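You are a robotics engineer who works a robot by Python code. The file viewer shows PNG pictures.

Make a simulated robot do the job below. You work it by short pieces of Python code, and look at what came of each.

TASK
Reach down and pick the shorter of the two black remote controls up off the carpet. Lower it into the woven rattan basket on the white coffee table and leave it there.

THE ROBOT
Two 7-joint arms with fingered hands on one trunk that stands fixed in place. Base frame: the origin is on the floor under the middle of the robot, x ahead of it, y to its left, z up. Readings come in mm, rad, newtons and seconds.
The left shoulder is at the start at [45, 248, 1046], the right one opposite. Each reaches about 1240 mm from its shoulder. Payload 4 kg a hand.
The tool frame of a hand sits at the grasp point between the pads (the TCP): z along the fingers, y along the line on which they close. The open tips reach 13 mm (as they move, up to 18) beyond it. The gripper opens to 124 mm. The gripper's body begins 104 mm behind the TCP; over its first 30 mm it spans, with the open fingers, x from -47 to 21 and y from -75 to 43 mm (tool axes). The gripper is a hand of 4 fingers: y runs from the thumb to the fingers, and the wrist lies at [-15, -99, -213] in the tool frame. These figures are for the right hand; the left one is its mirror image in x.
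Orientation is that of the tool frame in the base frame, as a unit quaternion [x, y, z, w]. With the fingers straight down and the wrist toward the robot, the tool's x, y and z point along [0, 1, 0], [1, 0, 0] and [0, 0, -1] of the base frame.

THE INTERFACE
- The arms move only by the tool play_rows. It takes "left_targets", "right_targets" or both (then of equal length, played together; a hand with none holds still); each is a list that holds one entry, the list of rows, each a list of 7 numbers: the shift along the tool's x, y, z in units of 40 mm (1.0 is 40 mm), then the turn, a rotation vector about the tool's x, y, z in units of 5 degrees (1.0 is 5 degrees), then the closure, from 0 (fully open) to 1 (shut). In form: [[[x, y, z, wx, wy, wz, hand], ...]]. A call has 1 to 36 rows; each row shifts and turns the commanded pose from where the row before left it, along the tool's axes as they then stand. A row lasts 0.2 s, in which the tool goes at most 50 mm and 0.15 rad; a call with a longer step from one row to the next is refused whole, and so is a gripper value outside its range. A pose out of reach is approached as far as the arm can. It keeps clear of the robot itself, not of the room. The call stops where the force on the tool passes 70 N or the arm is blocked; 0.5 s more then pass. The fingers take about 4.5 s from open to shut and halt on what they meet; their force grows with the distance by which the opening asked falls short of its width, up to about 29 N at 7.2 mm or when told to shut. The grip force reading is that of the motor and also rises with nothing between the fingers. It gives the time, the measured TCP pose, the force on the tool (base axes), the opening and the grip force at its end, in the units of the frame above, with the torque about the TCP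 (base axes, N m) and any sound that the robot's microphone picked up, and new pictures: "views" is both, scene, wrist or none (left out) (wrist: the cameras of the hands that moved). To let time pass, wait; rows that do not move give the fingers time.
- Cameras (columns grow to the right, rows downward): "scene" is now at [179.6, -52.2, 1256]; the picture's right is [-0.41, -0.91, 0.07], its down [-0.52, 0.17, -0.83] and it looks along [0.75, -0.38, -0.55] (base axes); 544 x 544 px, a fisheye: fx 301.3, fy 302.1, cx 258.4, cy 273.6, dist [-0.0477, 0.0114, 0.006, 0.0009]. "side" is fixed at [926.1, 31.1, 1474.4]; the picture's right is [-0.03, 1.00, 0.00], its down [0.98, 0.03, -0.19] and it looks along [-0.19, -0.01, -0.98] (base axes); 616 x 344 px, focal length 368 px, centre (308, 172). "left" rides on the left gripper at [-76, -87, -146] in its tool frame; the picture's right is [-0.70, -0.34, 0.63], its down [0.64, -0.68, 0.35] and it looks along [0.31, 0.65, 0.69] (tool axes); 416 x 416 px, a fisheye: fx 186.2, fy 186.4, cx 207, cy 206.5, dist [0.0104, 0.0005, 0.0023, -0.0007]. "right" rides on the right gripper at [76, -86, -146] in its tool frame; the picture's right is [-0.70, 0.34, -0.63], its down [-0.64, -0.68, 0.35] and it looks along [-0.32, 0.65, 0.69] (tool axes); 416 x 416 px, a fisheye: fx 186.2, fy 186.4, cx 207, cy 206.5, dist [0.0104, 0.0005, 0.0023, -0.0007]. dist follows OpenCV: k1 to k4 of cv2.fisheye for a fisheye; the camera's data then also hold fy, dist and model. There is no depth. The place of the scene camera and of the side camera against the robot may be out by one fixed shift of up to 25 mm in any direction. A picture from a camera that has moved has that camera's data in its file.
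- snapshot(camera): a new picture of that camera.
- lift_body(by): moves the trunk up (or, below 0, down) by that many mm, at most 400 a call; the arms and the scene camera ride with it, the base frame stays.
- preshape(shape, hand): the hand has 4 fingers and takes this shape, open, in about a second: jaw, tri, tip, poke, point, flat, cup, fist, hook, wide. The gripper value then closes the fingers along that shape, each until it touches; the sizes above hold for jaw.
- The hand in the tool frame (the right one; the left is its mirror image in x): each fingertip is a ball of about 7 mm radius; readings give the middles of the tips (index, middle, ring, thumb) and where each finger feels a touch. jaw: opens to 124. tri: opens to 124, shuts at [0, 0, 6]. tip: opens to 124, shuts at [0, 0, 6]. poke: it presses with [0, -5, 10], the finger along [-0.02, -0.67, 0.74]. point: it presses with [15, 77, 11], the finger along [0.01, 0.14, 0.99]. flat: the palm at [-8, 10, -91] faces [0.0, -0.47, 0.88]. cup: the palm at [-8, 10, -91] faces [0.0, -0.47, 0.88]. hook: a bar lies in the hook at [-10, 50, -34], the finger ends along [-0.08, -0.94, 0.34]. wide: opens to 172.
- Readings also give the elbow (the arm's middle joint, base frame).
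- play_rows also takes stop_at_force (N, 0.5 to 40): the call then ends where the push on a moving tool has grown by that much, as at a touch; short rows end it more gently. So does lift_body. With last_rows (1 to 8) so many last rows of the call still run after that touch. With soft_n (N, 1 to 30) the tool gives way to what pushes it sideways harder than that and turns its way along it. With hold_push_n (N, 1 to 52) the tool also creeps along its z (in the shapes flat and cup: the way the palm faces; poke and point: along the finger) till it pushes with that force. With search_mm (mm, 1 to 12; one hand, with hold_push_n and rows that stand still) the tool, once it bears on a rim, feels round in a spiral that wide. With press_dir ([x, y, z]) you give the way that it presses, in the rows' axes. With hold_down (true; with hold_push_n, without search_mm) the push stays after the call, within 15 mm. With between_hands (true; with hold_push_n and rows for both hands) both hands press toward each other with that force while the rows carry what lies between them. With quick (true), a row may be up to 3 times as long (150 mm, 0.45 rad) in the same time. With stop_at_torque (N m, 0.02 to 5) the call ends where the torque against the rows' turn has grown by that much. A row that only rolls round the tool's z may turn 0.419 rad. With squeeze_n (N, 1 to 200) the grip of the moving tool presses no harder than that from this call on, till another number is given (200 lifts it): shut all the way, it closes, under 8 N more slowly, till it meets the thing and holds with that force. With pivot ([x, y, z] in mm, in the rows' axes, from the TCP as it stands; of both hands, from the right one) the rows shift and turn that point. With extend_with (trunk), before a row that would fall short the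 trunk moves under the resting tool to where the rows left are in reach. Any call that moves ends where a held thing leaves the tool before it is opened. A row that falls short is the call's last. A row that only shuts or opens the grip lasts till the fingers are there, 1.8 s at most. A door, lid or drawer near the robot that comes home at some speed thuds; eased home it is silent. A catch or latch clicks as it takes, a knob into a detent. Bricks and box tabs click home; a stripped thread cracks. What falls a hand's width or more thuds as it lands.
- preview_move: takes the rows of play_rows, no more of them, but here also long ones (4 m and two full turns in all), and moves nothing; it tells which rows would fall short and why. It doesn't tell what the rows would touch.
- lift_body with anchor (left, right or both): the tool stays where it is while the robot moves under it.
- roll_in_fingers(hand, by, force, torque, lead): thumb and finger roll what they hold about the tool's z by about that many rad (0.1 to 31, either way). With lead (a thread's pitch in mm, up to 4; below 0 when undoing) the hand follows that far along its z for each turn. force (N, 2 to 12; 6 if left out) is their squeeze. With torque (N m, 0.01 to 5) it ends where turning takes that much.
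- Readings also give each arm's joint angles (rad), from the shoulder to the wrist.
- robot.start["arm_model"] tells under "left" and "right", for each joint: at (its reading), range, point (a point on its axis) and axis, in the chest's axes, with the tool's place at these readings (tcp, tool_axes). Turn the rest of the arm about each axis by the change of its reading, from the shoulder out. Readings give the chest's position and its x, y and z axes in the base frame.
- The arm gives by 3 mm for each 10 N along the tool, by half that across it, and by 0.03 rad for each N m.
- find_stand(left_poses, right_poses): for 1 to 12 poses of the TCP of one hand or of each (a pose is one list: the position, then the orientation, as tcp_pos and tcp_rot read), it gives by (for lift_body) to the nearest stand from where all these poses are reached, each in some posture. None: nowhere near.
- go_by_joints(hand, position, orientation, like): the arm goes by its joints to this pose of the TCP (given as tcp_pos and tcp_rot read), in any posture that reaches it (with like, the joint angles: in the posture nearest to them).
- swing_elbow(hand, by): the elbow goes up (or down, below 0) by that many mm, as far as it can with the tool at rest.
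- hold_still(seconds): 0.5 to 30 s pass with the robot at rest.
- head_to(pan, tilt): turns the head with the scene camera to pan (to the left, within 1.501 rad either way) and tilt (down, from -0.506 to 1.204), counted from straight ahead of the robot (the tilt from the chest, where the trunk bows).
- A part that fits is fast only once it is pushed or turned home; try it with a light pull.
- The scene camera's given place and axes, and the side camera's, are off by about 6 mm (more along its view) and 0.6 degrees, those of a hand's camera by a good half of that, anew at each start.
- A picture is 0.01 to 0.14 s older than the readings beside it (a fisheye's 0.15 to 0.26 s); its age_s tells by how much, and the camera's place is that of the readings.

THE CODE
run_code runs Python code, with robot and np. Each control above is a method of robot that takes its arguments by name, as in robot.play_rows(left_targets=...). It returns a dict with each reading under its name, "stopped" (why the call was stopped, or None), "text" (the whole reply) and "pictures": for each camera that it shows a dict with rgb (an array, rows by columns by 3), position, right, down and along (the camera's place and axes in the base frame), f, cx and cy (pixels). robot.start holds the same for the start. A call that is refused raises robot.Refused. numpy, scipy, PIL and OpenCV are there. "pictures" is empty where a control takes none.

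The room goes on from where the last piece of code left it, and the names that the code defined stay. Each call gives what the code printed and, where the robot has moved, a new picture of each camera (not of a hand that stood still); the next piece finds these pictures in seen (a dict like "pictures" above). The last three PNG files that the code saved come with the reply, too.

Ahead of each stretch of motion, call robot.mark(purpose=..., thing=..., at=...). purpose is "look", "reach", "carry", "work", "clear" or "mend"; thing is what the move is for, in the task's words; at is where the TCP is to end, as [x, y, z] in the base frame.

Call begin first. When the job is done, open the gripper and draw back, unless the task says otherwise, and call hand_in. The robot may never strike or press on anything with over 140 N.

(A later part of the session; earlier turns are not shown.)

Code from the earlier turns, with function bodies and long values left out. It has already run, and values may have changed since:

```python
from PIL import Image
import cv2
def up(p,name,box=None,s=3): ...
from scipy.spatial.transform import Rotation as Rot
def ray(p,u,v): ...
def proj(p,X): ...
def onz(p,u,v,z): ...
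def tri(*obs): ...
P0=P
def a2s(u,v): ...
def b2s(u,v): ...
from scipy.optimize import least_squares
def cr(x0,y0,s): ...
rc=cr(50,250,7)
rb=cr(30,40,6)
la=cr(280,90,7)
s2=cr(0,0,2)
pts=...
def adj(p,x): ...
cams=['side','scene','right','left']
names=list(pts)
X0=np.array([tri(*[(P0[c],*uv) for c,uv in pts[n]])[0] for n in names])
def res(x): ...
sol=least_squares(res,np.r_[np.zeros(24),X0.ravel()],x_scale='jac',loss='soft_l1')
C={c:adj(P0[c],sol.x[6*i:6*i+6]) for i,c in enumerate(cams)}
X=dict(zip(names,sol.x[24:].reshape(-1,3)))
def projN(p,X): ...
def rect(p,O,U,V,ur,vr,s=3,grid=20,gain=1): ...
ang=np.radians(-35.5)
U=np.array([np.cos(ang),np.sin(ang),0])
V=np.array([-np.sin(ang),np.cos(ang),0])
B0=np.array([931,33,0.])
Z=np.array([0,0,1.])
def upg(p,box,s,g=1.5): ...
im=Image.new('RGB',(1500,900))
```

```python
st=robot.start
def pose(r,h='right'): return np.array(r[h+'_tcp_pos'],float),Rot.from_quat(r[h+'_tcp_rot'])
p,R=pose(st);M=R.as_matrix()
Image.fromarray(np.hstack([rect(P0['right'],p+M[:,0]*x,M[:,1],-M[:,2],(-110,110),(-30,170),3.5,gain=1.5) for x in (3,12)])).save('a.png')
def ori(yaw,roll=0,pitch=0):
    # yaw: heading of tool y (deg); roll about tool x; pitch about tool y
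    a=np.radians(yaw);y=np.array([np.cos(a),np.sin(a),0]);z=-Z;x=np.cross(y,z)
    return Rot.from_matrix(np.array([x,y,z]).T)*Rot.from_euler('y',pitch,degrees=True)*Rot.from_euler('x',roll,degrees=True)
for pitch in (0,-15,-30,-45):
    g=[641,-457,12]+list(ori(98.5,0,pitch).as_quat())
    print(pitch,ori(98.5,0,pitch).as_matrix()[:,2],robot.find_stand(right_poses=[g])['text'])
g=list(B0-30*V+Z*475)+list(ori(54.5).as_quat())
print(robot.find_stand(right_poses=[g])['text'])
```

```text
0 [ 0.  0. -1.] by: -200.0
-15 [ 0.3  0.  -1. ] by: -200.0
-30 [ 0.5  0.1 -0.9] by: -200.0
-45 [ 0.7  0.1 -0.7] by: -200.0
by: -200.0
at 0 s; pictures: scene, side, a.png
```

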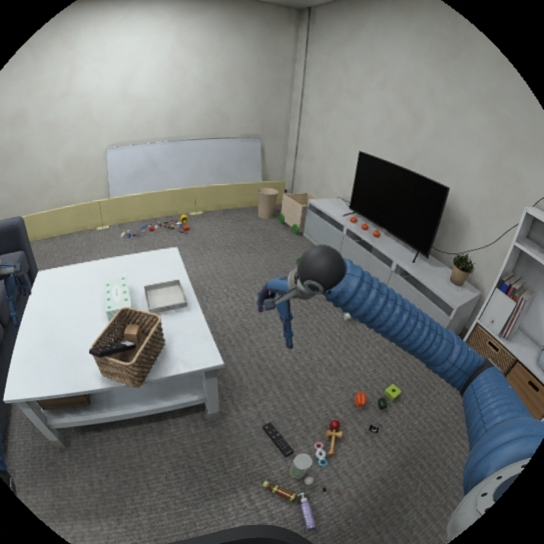

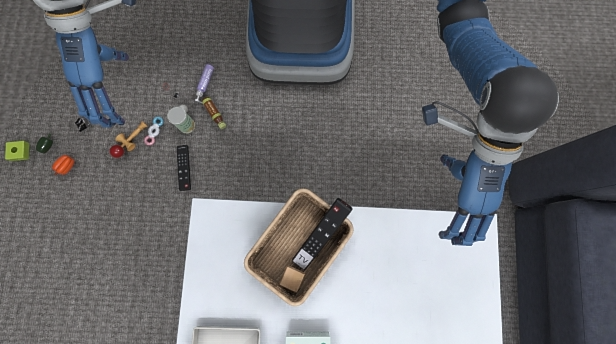

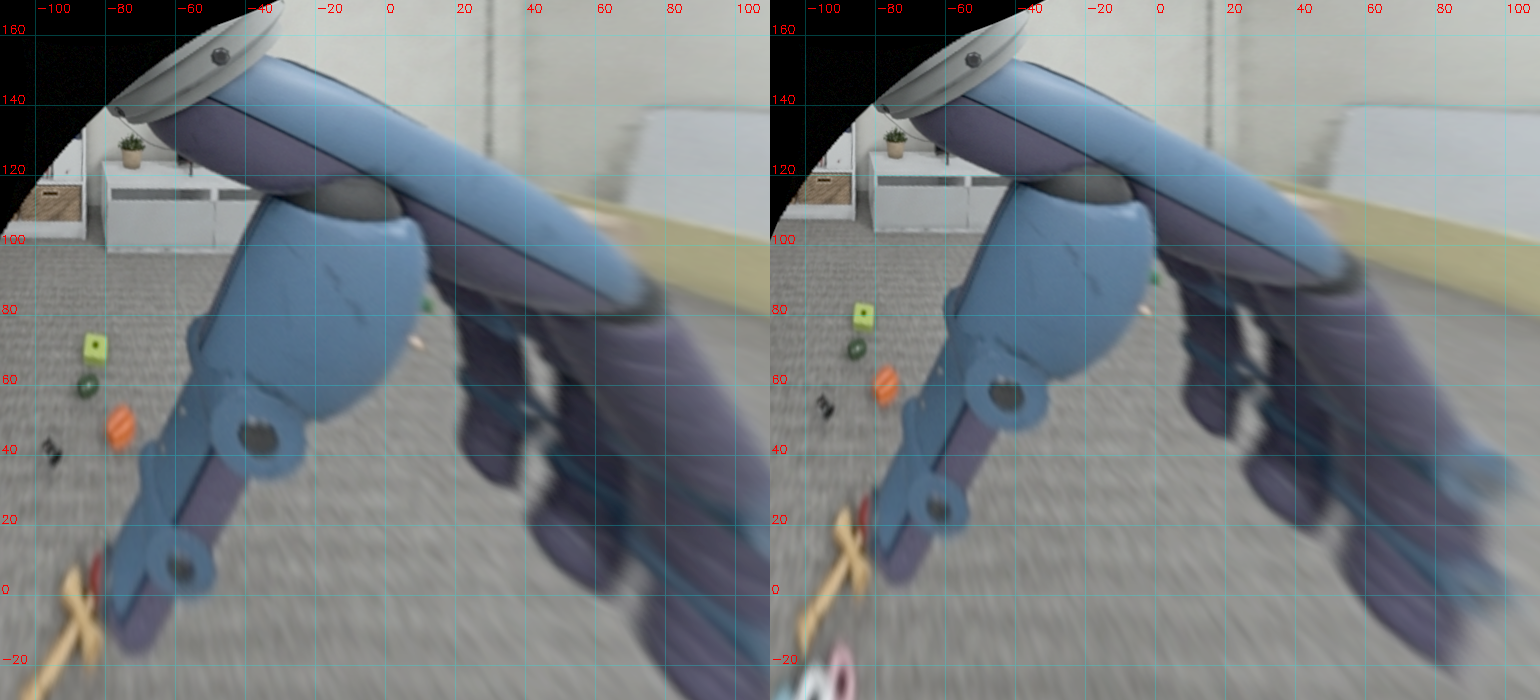

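```python
from scipy.spatial.transform import Slerp
def rows_from(p,R,poses):
    rows=[]
    for q,Q,g in poses:
        rows.append([*map(float,R.inv().apply(np.array(q)-p)/40),*map(float,np.degrees((R.inv()*Q).as_rotvec())/5),float(g)])
        p,R=np.array(q,float),Q
    return rows
def sm(t): 
    t=np.clip(t,0,1);return t*t*(3-2*t)
def show(r,h='right'):
    print('\n'.join(l for l in r['text'].split('\n') if not l.startswith('left' if h=='right' else 'zz')))
robot.mark(purpose='reach',thing='the shorter black remote control',at=[671,-453,15])
r=robot.preshape(shape='tri',hand='right');show(r)
r=robot.lift_body(by=-200);print(r['text'])
p,R=pose(r)
Rg=ori(98.5);pre=np.array([671,-453,115.])
N=18;sl=Slerp([0,1],Rot.concatenate([R,Rg]))
poses=[]
for i in range(1,N+1):
    t=i/N;q=p+(pre-p)*np.array([sm(t*1.15),sm(t*1.15),sm(t)])
    poses.append((q,sl(sm(t)),.33*t))
rows=rows_from(p,R,poses)
print(robot.preview_move(right_targets=[rows])['text'])
```

```text
t: 0.9
right_tcp_pos: [631.1, -341.3, 773.5]
right_tcp_rot: [0.707, 0.707, 0.0, -0.002]
right_contact_force: [0.1, 0.5, -0.3]
right_ft_torque: [0.02, -0.02, -0.02]
right_grip_width: 123.8
right_finger_force: 0.0
right_shape: tri
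right_fingertips: [[8.9, 68.5, 4.9], [-8.6, 69.4, 4.8], [-24.2, -10.1, -64.3], [0.2, -68.8, 1.1]]
right_joint angles: [0.696, 0.997, -0.44, 2.253, 0.778, -1.55, 0.789]
right_elbow: [221.3, -673.9, 803.5]
trunk travel left (down, up): [-210.0, 268.0]
chest position: [11.6, -1.2, 1051.2]
chest axes: [[0.9844, 0.0003, -0.1758], [0.0, 1.0, 0.0015], [0.1758, -0.0014, 0.9844]]
head pan, tilt: [-0.429, 0.419]
t: 3.9
left_tcp_pos: [835.8, 297.6, 620.3]
left_tcp_rot: [0.707, 0.707, -0.002, 0.0]
left_contact_force: [0.7, 0.5, 0.0]
left_ft_torque: [-0.02, 0.01, 0.0]
left_grip_width: 123.6
left_finger_force: 0.0
left_shape: jaw
left_fingertips: [[-8.7, 69.0, 4.6], [8.8, 69.2, 5.1], [26.3, 70.2, -0.4], [-0.3, -69.1, 1.1]]
left_joint angles: [1.223, 0.337, -0.131, 1.932, 0.368, -1.927, 0.253]
left_elbow: [456.9, 413.6, 459.6]
right_tcp_pos: [630.1, -341.4, 574.5]
right_tcp_rot: [0.707, 0.707, -0.001, 0.001]
right_contact_force: [0.2, -0.2, -0.6]
right_ft_torque: [-0.01, -0.01, 0.01]
right_grip_width: 123.7
right_finger_force: 0.0
right_shape: tri
right_fingertips: [[8.9, 68.5, 4.9], [-8.6, 69.4, 4.8], [-23.8, -10.9, -66.0], [0.2, -68.8, 1.1]]
right_joint angles: [0.934, 0.976, -0.244, 2.398, 0.819, -1.693, 0.782]
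right_elbow: [260.2, -674.2, 552.6]
trunk travel left (down, up): [-10.0, 468.0]
chest position: [78.0, -1.0, 826.1]
chest axes: [[0.8679, 0.0006, -0.4968], [0.0, 1.0, 0.0013], [0.4968, -0.0012, 0.8679]]
head pan, tilt: [-0.429, 0.419]
every row is in reach
right fingertips at the last pose, as now bent (base frame): [[652.0, -384.0, 111.0], [670.0, -381.0, 111.0], [697.0, -458.0, 182.0], [682.0, -519.0, 114.0]]
at 4 s; pictures: scene, right, left, side
```

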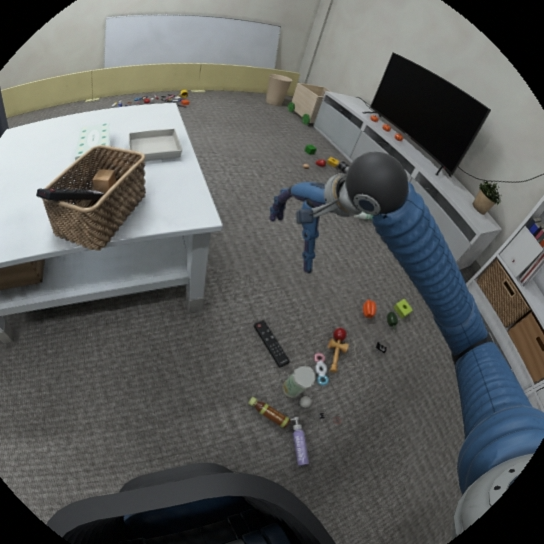

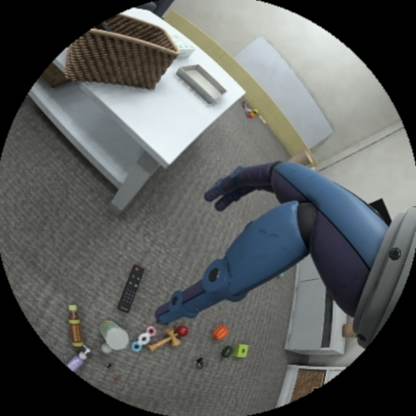

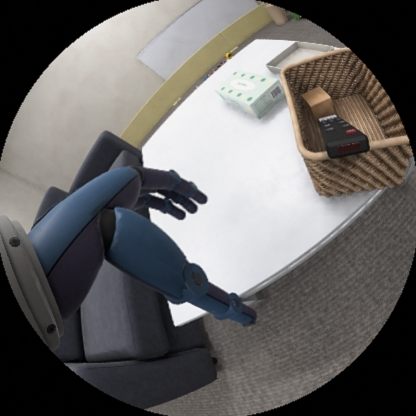

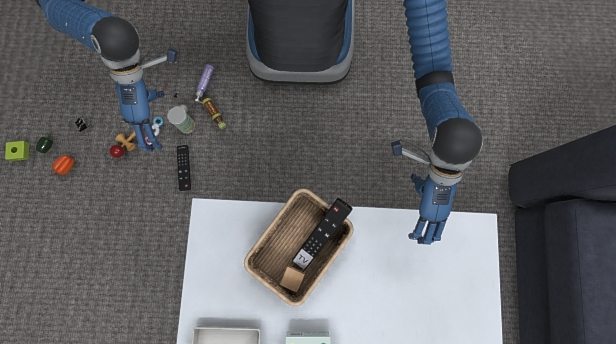

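```python
P1=dict(seen)
robot.mark(purpose='reach',thing='the shorter black remote control',at=[671,-453,115])
r=robot.play_rows(right_targets=[rows],views='both');show(r)
EX=np.array([1.,0,0]);EY=np.array([0,1.,0])
a=np.radians(8.5);RU=np.array([np.cos(a),np.sin(a),0]);RV=np.array([-np.sin(a),np.cos(a),0]);RC=np.array([641,-457,0.])
pic=robot.snapshot(camera='right')['pictures']['right']
Image.fromarray(np.vstack([rect(q,RC+Z*18,RU,RV,(-140,140),(-60,60),4,gain=1.5) for q in (P1['right'],pic)])).save('a.png')
```

```text
t: 8.6
right_tcp_pos: [672.2, -451.8, 115.2]
right_tcp_rot: [-0.074, 0.997, 0.004, -0.001]
right_contact_force: [0.5, 0.1, 0.3]
right_ft_torque: [0.01, 0.02, -0.02]
right_grip_width: 81.9
right_finger_force: 0.1
right_shape: tri
right_fingertips: [[8.5, 48.3, 4.6], [-8.7, 49.0, 5.0], [-23.3, -10.4, -67.3], [0.2, -49.6, 4.0]]
right_joint angles: [0.805, 0.829, -0.536, 1.391, 1.553, -1.344, -1.663]
right_elbow: [242.3, -623.2, 467.6]
right joints allow a turn about the tool's z of: [3.142, -1.745]
trunk travel left (down, up): [-10.0, 468.0]
chest position: [79.5, -1.0, 825.5]
chest axes: [[0.8667, 0.0008, -0.4987], [0.0, 1.0, 0.0016], [0.4987, -0.0014, 0.8667]]
head pan, tilt: [-0.429, 0.419]
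at 9 s; pictures: scene, right, side, a.png
```

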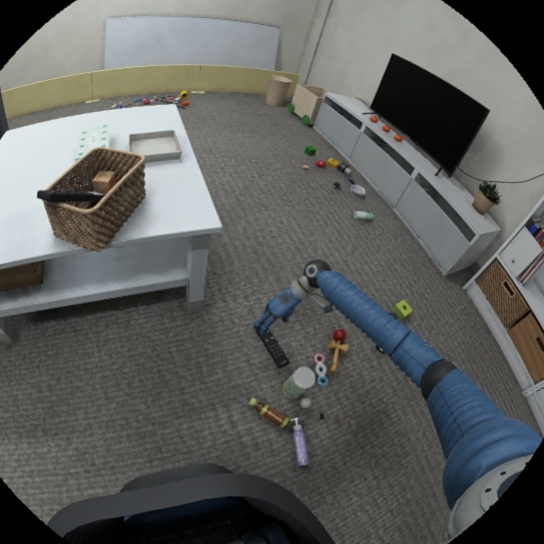

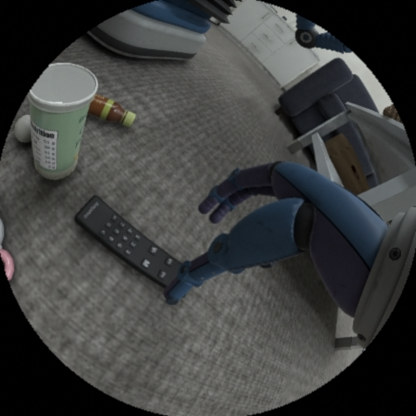

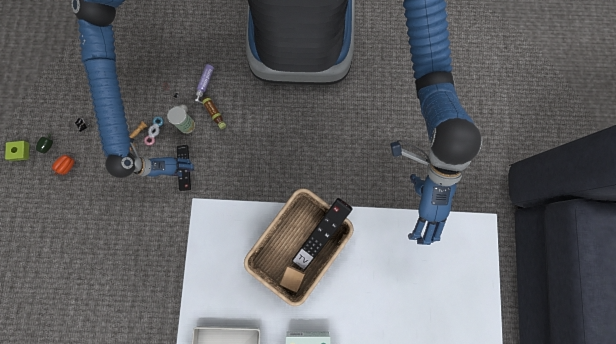

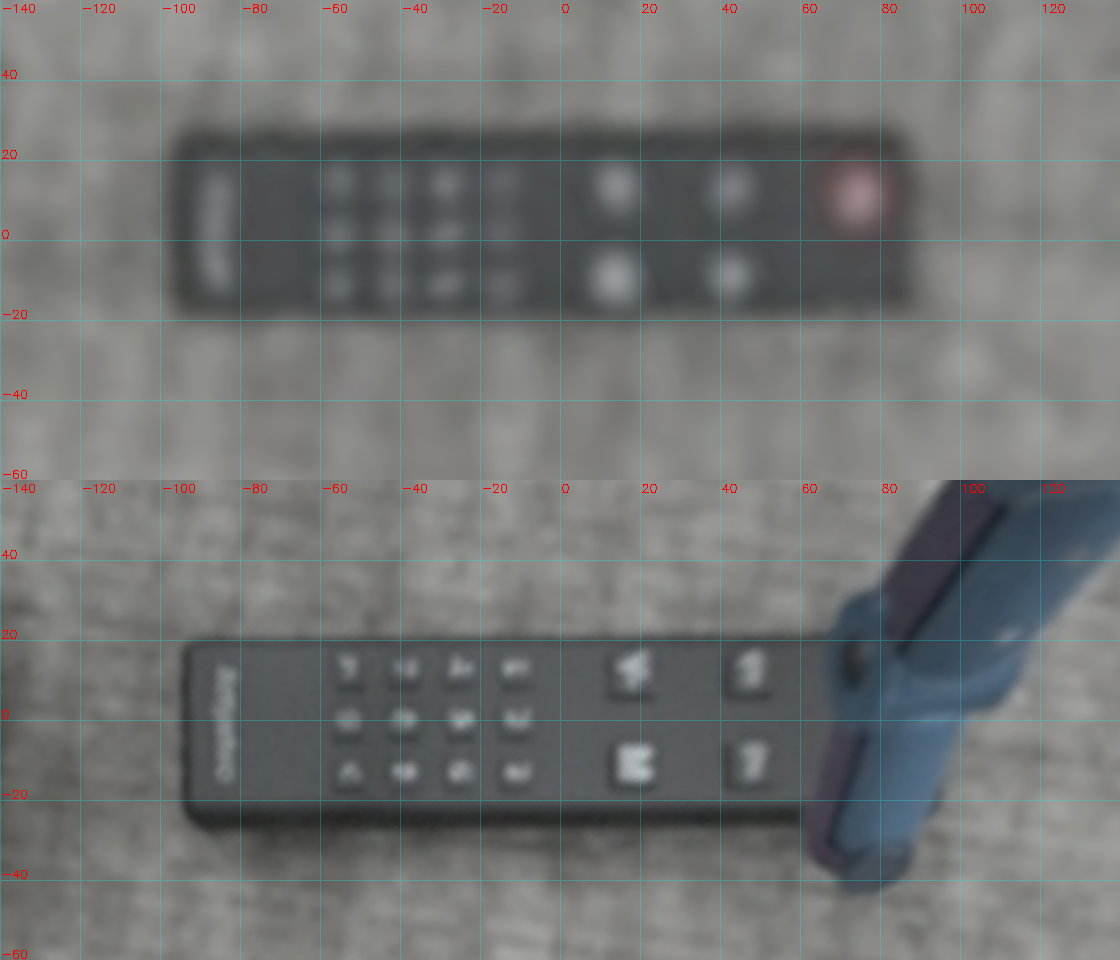

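```python
P2=dict(seen)
p,R=pose(r)
G=RC+RU*29+Z*15.5
robot.mark(purpose='reach',thing='the shorter black remote control',at=[float(x) for x in G])
N=7
poses=[(p+(G-p)*sm(i/N),Rg,.33+.17*i/N) for i in range(1,N+1)]+[(G,Rg,.55),(G,Rg,1.0),(G,Rg,1.0)]
r=robot.play_rows(right_targets=[rows_from(p,R,poses)],views='both');show(r)
pic=r['pictures']['right']
upg(pic,(60,100,360,360),4).save('a.png')
upg(r['pictures']['scene'],(230,270,350,390),8).save('b.png')
```

```text
t: 12.4
right_tcp_pos: [669.1, -452.0, 18.5]
right_tcp_rot: [-0.074, 0.997, -0.003, 0.0]
right_contact_force: [-0.8, -1.3, 2.3]
right_mean force: [-0.28, -0.29, 0.61]
right_ft_torque: [-0.07, 0.03, 0.03]
right_grip_width: 44.6
right_finger_force: 29.0
right_shape: tri
right_fingertips: [[8.6, 27.0, 4.6], [-8.4, 28.4, 4.9], [-23.9, -8.3, -76.1], [-0.7, -31.2, 7.1]]
right_touch: [[7.9, 23.0, 5.6], [-9.3, 24.3, 4.4], -, [0.0, -23.0, -0.2]]
right_joint angles: [0.815, 0.723, -0.565, 1.182, 1.501, -1.286, -1.812]
right_elbow: [255.6, -576.6, 433.5]
right joints allow a turn about the tool's z of: [2.618, -1.745]
trunk travel left (down, up): [-10.0, 468.0]
chest position: [79.4, -0.8, 825.5]
chest axes: [[0.8668, 0.0006, -0.4987], [0.0, 1.0, 0.0013], [0.4987, -0.0012, 0.8668]]
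head pan, tilt: [-0.429, 0.419]
at 12 s; pictures: scene, right, side, a.png, b.png
```

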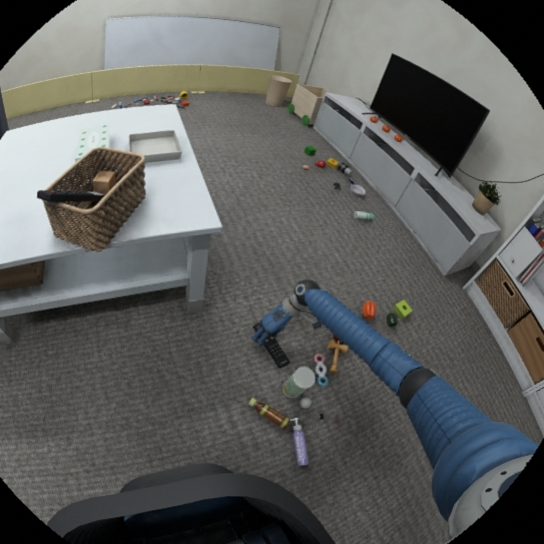

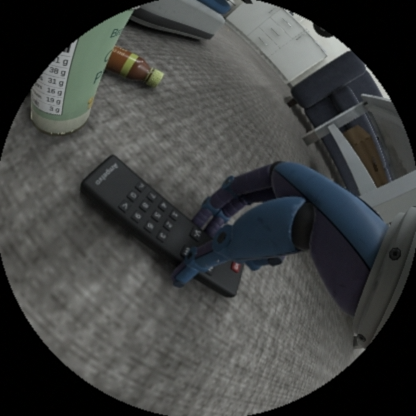

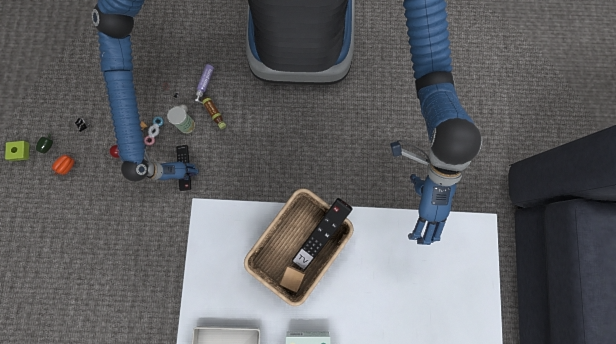

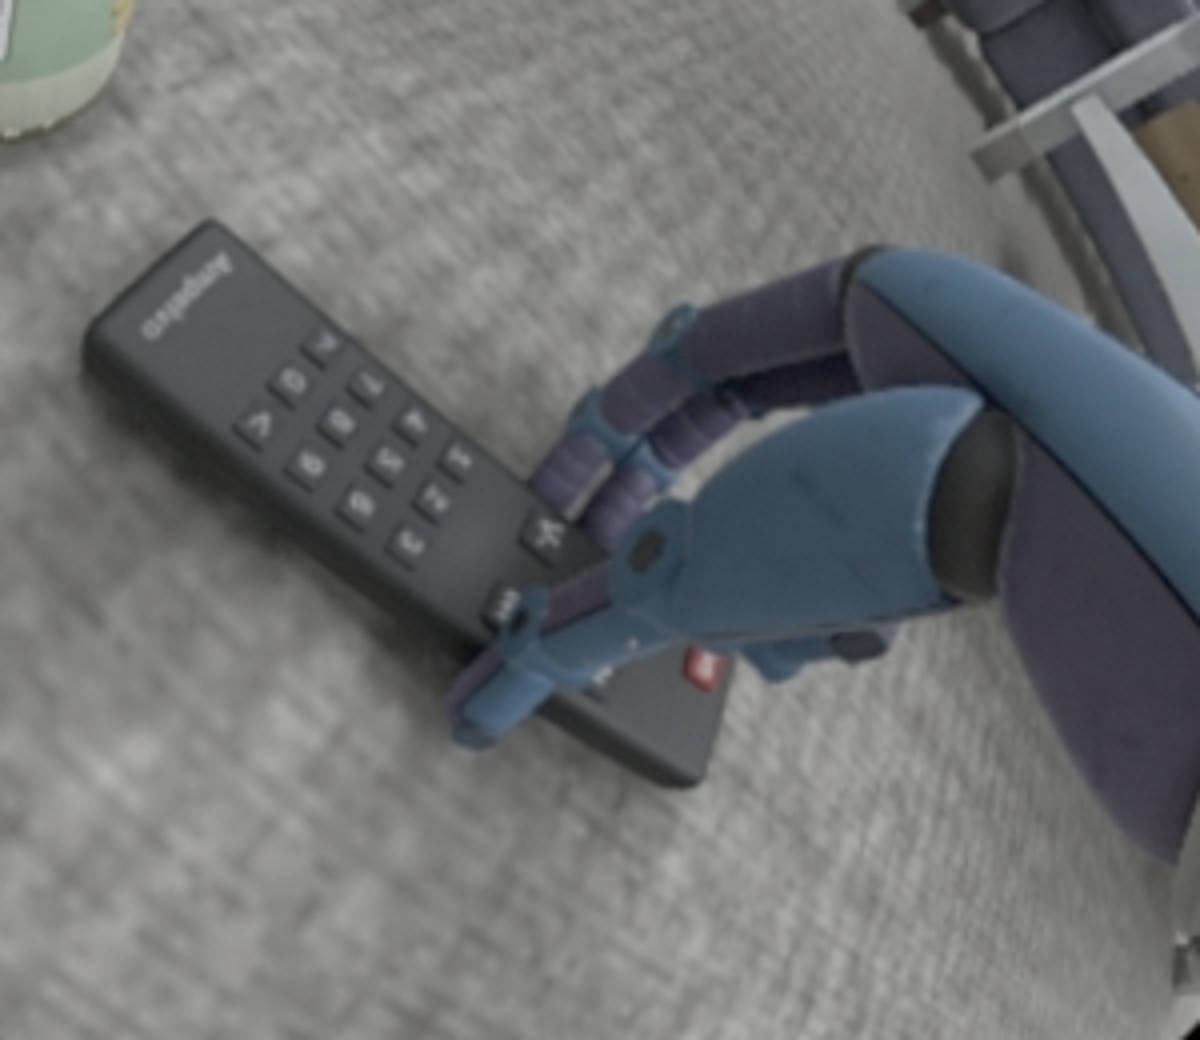

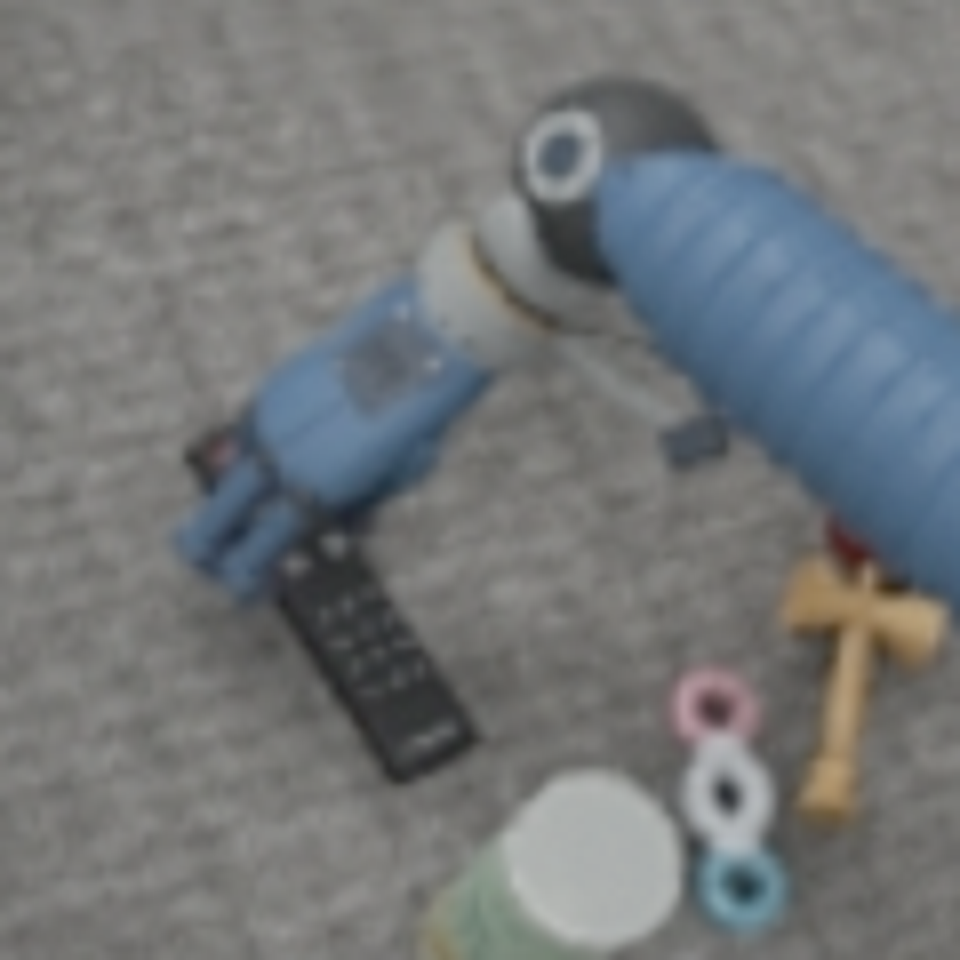

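```python
P3=dict(seen);r3=r
p,R=pose(r)
L1=G+Z*85
robot.mark(purpose='carry',thing='the shorter black remote control',at=[float(x) for x in L1])
N=6
poses=[(p+(L1-p)*sm(i/N),Rg,1.) for i in range(1,N+1)]
r=robot.play_rows(right_targets=[rows_from(p,R,poses)],views='both');show(r)
pic=r['pictures']['right']
def inhand(pic,r,z):
    p,R=pose(r);M=R.as_matrix()
    return rect(pic,p+M[:,2]*z,-M[:,0],M[:,1],(-160,100),(-50,50),4,gain=1.5)
Image.fromarray(np.vstack([inhand(P3['right'],r3,-1),inhand(pic,r,-1)])).save('a.png')
Image.fromarray(np.vstack([rect(q,RC+Z*20,RU,RV,(-140,140),(-60,60),4,gain=1.5) for q in (P2['right'],P3['right'])])).save('b.png')
```

```text
t: 14.0
right_tcp_pos: [669.9, -453.3, 98.9]
right_tcp_rot: [-0.075, 0.997, -0.003, 0.002]
right_contact_force: [0.5, -0.5, -1.1]
right_ft_torque: [-0.04, -0.03, 0.02]
right_grip_width: 44.3
right_finger_force: 28.9
right_shape: tri
right_fingertips: [[8.6, 27.0, 4.6], [-8.4, 28.4, 4.9], [-23.9, -5.8, -80.8], [-0.7, -31.2, 7.1]]
right_touch: [[8.6, 23.2, 4.9], [-8.9, 23.4, 5.5], -, [-0.4, -23.3, 0.8]]
right_joint angles: [0.799, 0.819, -0.541, 1.372, 1.538, -1.326, -1.682]
right_elbow: [241.3, -615.1, 464.4]
right joints allow a turn about the tool's z of: [2.967, -1.745]
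trunk travel left (down, up): [-10.0, 468.0]
chest position: [79.7, -1.1, 825.1]
chest axes: [[0.8664, 0.0008, -0.4994], [0.0, 1.0, 0.0016], [0.4994, -0.0014, 0.8664]]
head pan, tilt: [-0.429, 0.419]
at 14 s; pictures: scene, right, side, a.png, b.png
```

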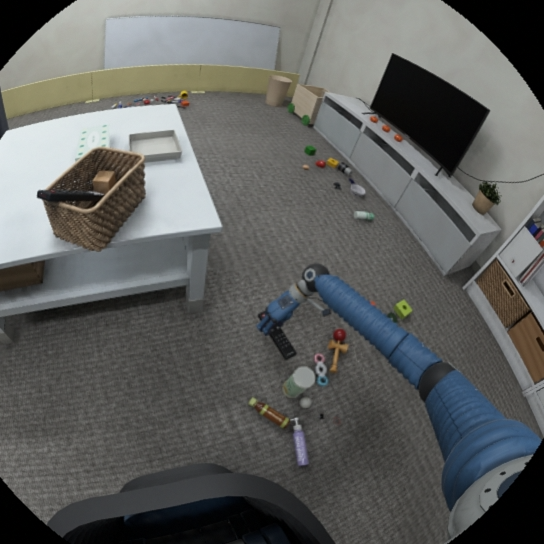

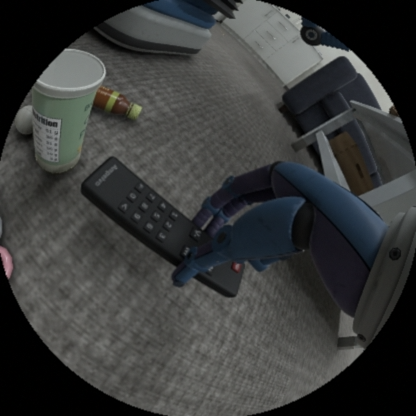

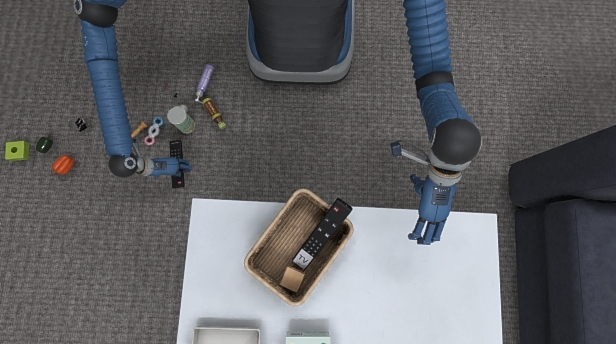

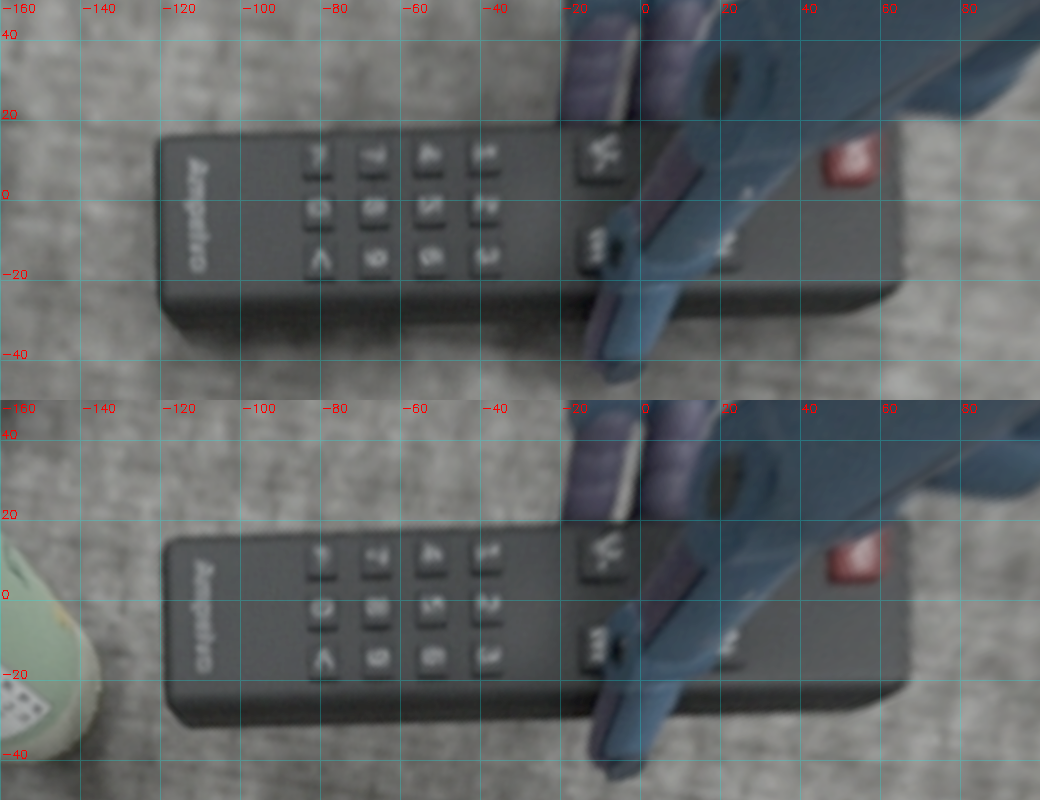

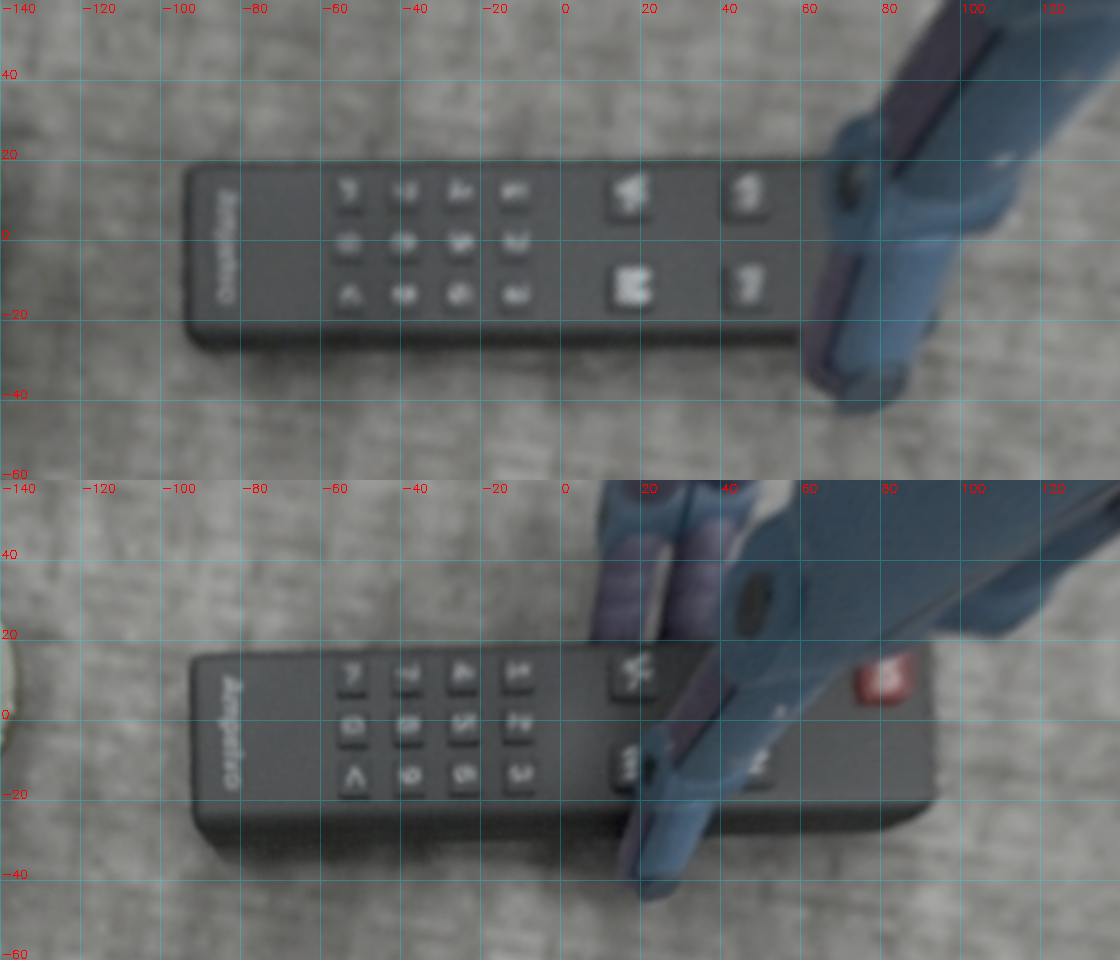

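```python
P4=dict(seen);r4=r
p3,R3=pose(r3);cc=cr(60,100,4)
def tool_on_x(pic,p,R,uv,x):
    o,d=ray(pic,*uv);o=R.inv().apply(o-p);d=R.inv().apply(d)
    return o+d*(x-o[0])/d[0]
for n,uv,xs in [('DIPpin',(583,408),(17,19,21)),('DIPctr',(605,432),(9,10,11)),('PIPpin',(675,322),(19,21,23)),('PIPctr',(685,362),(10,11,12)),('MCP',(860,300),(12,14)),('thIP',(517,622),(9,11,13)),('thMCP',(648,548),(12,14,16))]:
    print(n,[tool_on_x(P3['right'],p3,R3,cc(*uv),x) for x in xs])
for t in r3['right_fingertips']: print((proj(P3['right'],p3+R3.apply(t))-[60,100]+.5)*4)
from scipy.interpolate import CubicSpline
p,R=pose(r)
H=B0+33*U-36*V+Z*650;RH=ori(54.5,0,-8)
print(H,RH.as_matrix().round(2).tolist(), RH.apply([120,0,20]))
ctrl=np.array([p,p+[0,0,450],[690,-420,740],H+[-60,-110,45],H])
from math import comb
ts=np.linspace(0,1,400);n=len(ctrl)-1
Bz=sum(comb(n,k)*(ts**k*(1-ts)**(n-k))[:,None]*ctrl[k] for k in range(n+1))
s=np.r_[0,np.cumsum(np.linalg.norm(np.diff(Bz,axis=0),axis=1))]
N=32;w=np.minimum(1,np.minimum(np.arange(1,N+1),np.arange(N,0,-1))/6);f=np.cumsum(w)/w.sum()
sl=Slerp([0,1],Rot.concatenate([R,RH]))
poses=[(np.array([np.interp(t*s[-1],s,Bz[:,k]) for k in range(3)]),sl(min(1,sm(t))),1.) for t in f]
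for q,_,_ in poses[::2]:print(q,(q-B0)@np.array([U,V]).T)
rows=rows_from(p,R,poses);print(np.linalg.norm(np.array(rows)[:,:3],axis=1).max()*40)
print(robot.preview_move(right_targets=[rows])['text'])
```

```text
DIPpin [array([17. , 50.4, -2.4]), array([19. , 45.8, -7.1]), array([ 21. ,  41.3, -11.8])]
DIPctr [array([ 9. , 46.9, -5.1]), array([10. , 44.9, -7.1]), array([11. , 43. , -9.2])]
PIPpin [array([ 19. ,  64.3, -35.2]), array([ 21. ,  59.1, -38.9]), array([ 23. ,  53.9, -42.7])]
PIPctr [array([ 10. ,  59.1, -32.4]), array([ 11. ,  56.9, -34.1]), array([ 12. ,  54.7, -35.7])]
MCP [array([ 12. ,  39.9, -90.2]), array([ 14. ,  36.1, -91.9])]
thIP [array([  9. , -16. ,  -6.1]), array([ 11. , -18. , -10.2]), array([ 13. , -20.1, -14.2])]
thMCP [array([ 12. ,  -9.1, -48.7]), array([ 14. , -11.5, -51.6]), array([ 16. , -13.9, -54.6])]
[559.  496.7]
[603.8 530.9]
[875.1 617.6]
[491.5 705.3]
[937.  -15.5 650. ] [[-0.81, 0.58, 0.11], [0.58, 0.81, -0.08], [-0.14, 0.0, -0.99]] [-94.5  67.4 -36.5]
[ 669.9 -453.3  104.8] [  69.8 -547.5]
[ 670.  -453.2  134.4] [  69.8 -547.4]
[ 670.3 -452.6  187.6] [  69.8 -546.8]
[ 671.5 -450.7  258.6] [  69.6 -544.4]
[ 674.1 -446.5  329.4] [  69.3 -539.5]
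[ 678.9 -438.8  399.8] [  68.7 -530.5]
[ 687.  -425.8  469. ] [  67.8 -515.2]
[ 700.4 -404.4  535.3] [  66.3 -490. ]
[ 721.  -371.4  594.4] [  63.9 -451.2]
[ 749.7 -325.4  639.8] [  60.5 -397.1]
[ 784.  -270.1  667.6] [  56.4 -332.1]
[ 820.7 -210.7  679.7] [  51.7 -262.5]
[ 857.7 -150.2  680.2] [  46.7 -191.7]
[894.  -89.9 671.8] [  41.3 -121.5]
[920.3 -45.  660.5] [ 36.6 -69.7]
[934.3 -20.4 651.9] [ 33.7 -41.5]
35.4896834257979
every row is in reach
right fingertips at the last pose, as now bent (base frame): [[949.0, 7.0, 645.0], [963.0, -2.0, 648.0], [946.0, -32.0, 734.0], [923.0, -45.0, 644.0]]
at 14 s; pictures: scene, side
```

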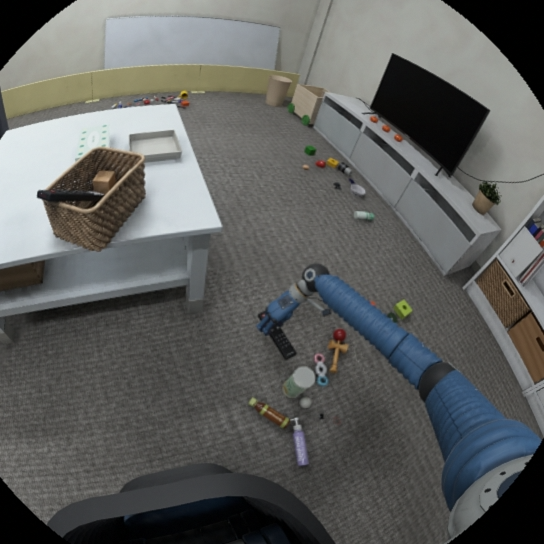

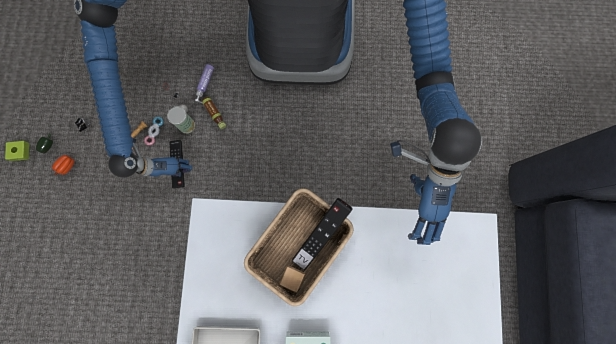

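```python
robot.mark(purpose='carry',thing='the shorter black remote control',at=[float(x) for x in H])
r=robot.play_rows(right_targets=[rows],views='both');print(r['text'])
P5=dict(r['pictures']);P5['left']=robot.snapshot(camera='left')['pictures']['left'];r5=r
if 'side' not in P5: P5['side']=robot.snapshot(camera='side')['pictures']['side']
upg(P5['right'],(0,0,416,416),3,1.3).save('a.png')
upg(P5['left'],(216,0,416,220),5,1.3).save('b.png')
upg(P5['side'],(200,150,380,330),6,1.3).save('c.png')
```

```text
t: 21.4
left_tcp_pos: [837.6, 297.0, 618.1]
left_tcp_rot: [0.708, 0.707, -0.001, 0.001]
left_contact_force: [-1.2, 0.3, 0.1]
left_ft_torque: [0.05, -0.04, 0.0]
left_grip_width: 123.6
left_finger_force: 0.1
left_shape: jaw
left_fingertips: [[-8.7, 69.0, 4.6], [8.8, 69.2, 5.1], [26.3, 70.2, -0.4], [-0.3, -69.1, 1.1]]
left_joint angles: [1.223, 0.337, -0.131, 1.939, 0.368, -1.927, 0.253]
left_elbow: [458.1, 415.4, 458.1]
right_tcp_pos: [939.5, -18.4, 650.9]
right_tcp_rot: [0.308, 0.949, -0.017, 0.064]
right_contact_force: [0.1, 0.0, -1.3]
right_ft_torque: [0.05, 0.0, -0.02]
right_grip_width: 43.8
right_finger_force: 29.0
right_shape: tri
right_fingertips: [[8.6, 27.2, 5.0], [-8.8, 27.1, 5.4], [-23.9, -5.8, -80.8], [0.5, -31.5, 6.9]]
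right_touch: [[8.7, 23.5, 4.8], [-9.1, 22.9, 4.8], -, [0.5, -23.6, 0.8]]
right_joint angles: [1.674, 0.339, -0.791, 1.529, 1.002, -1.468, -0.122]
right_elbow: [576.4, -397.5, 632.0]
right joints allow a turn about the tool's z of: [1.571, -2.793]
trunk travel left (down, up): [-10.0, 468.0]
chest position: [80.6, 0.2, 825.6]
chest axes: [[0.8658, -0.0003, -0.5005], [-0.0001, 1.0, -0.0007], [0.5005, 0.0006, 0.8658]]
head pan, tilt: [-0.429, 0.419]
at 21 s; pictures: scene, right, side, a.png, b.png, c.png
```

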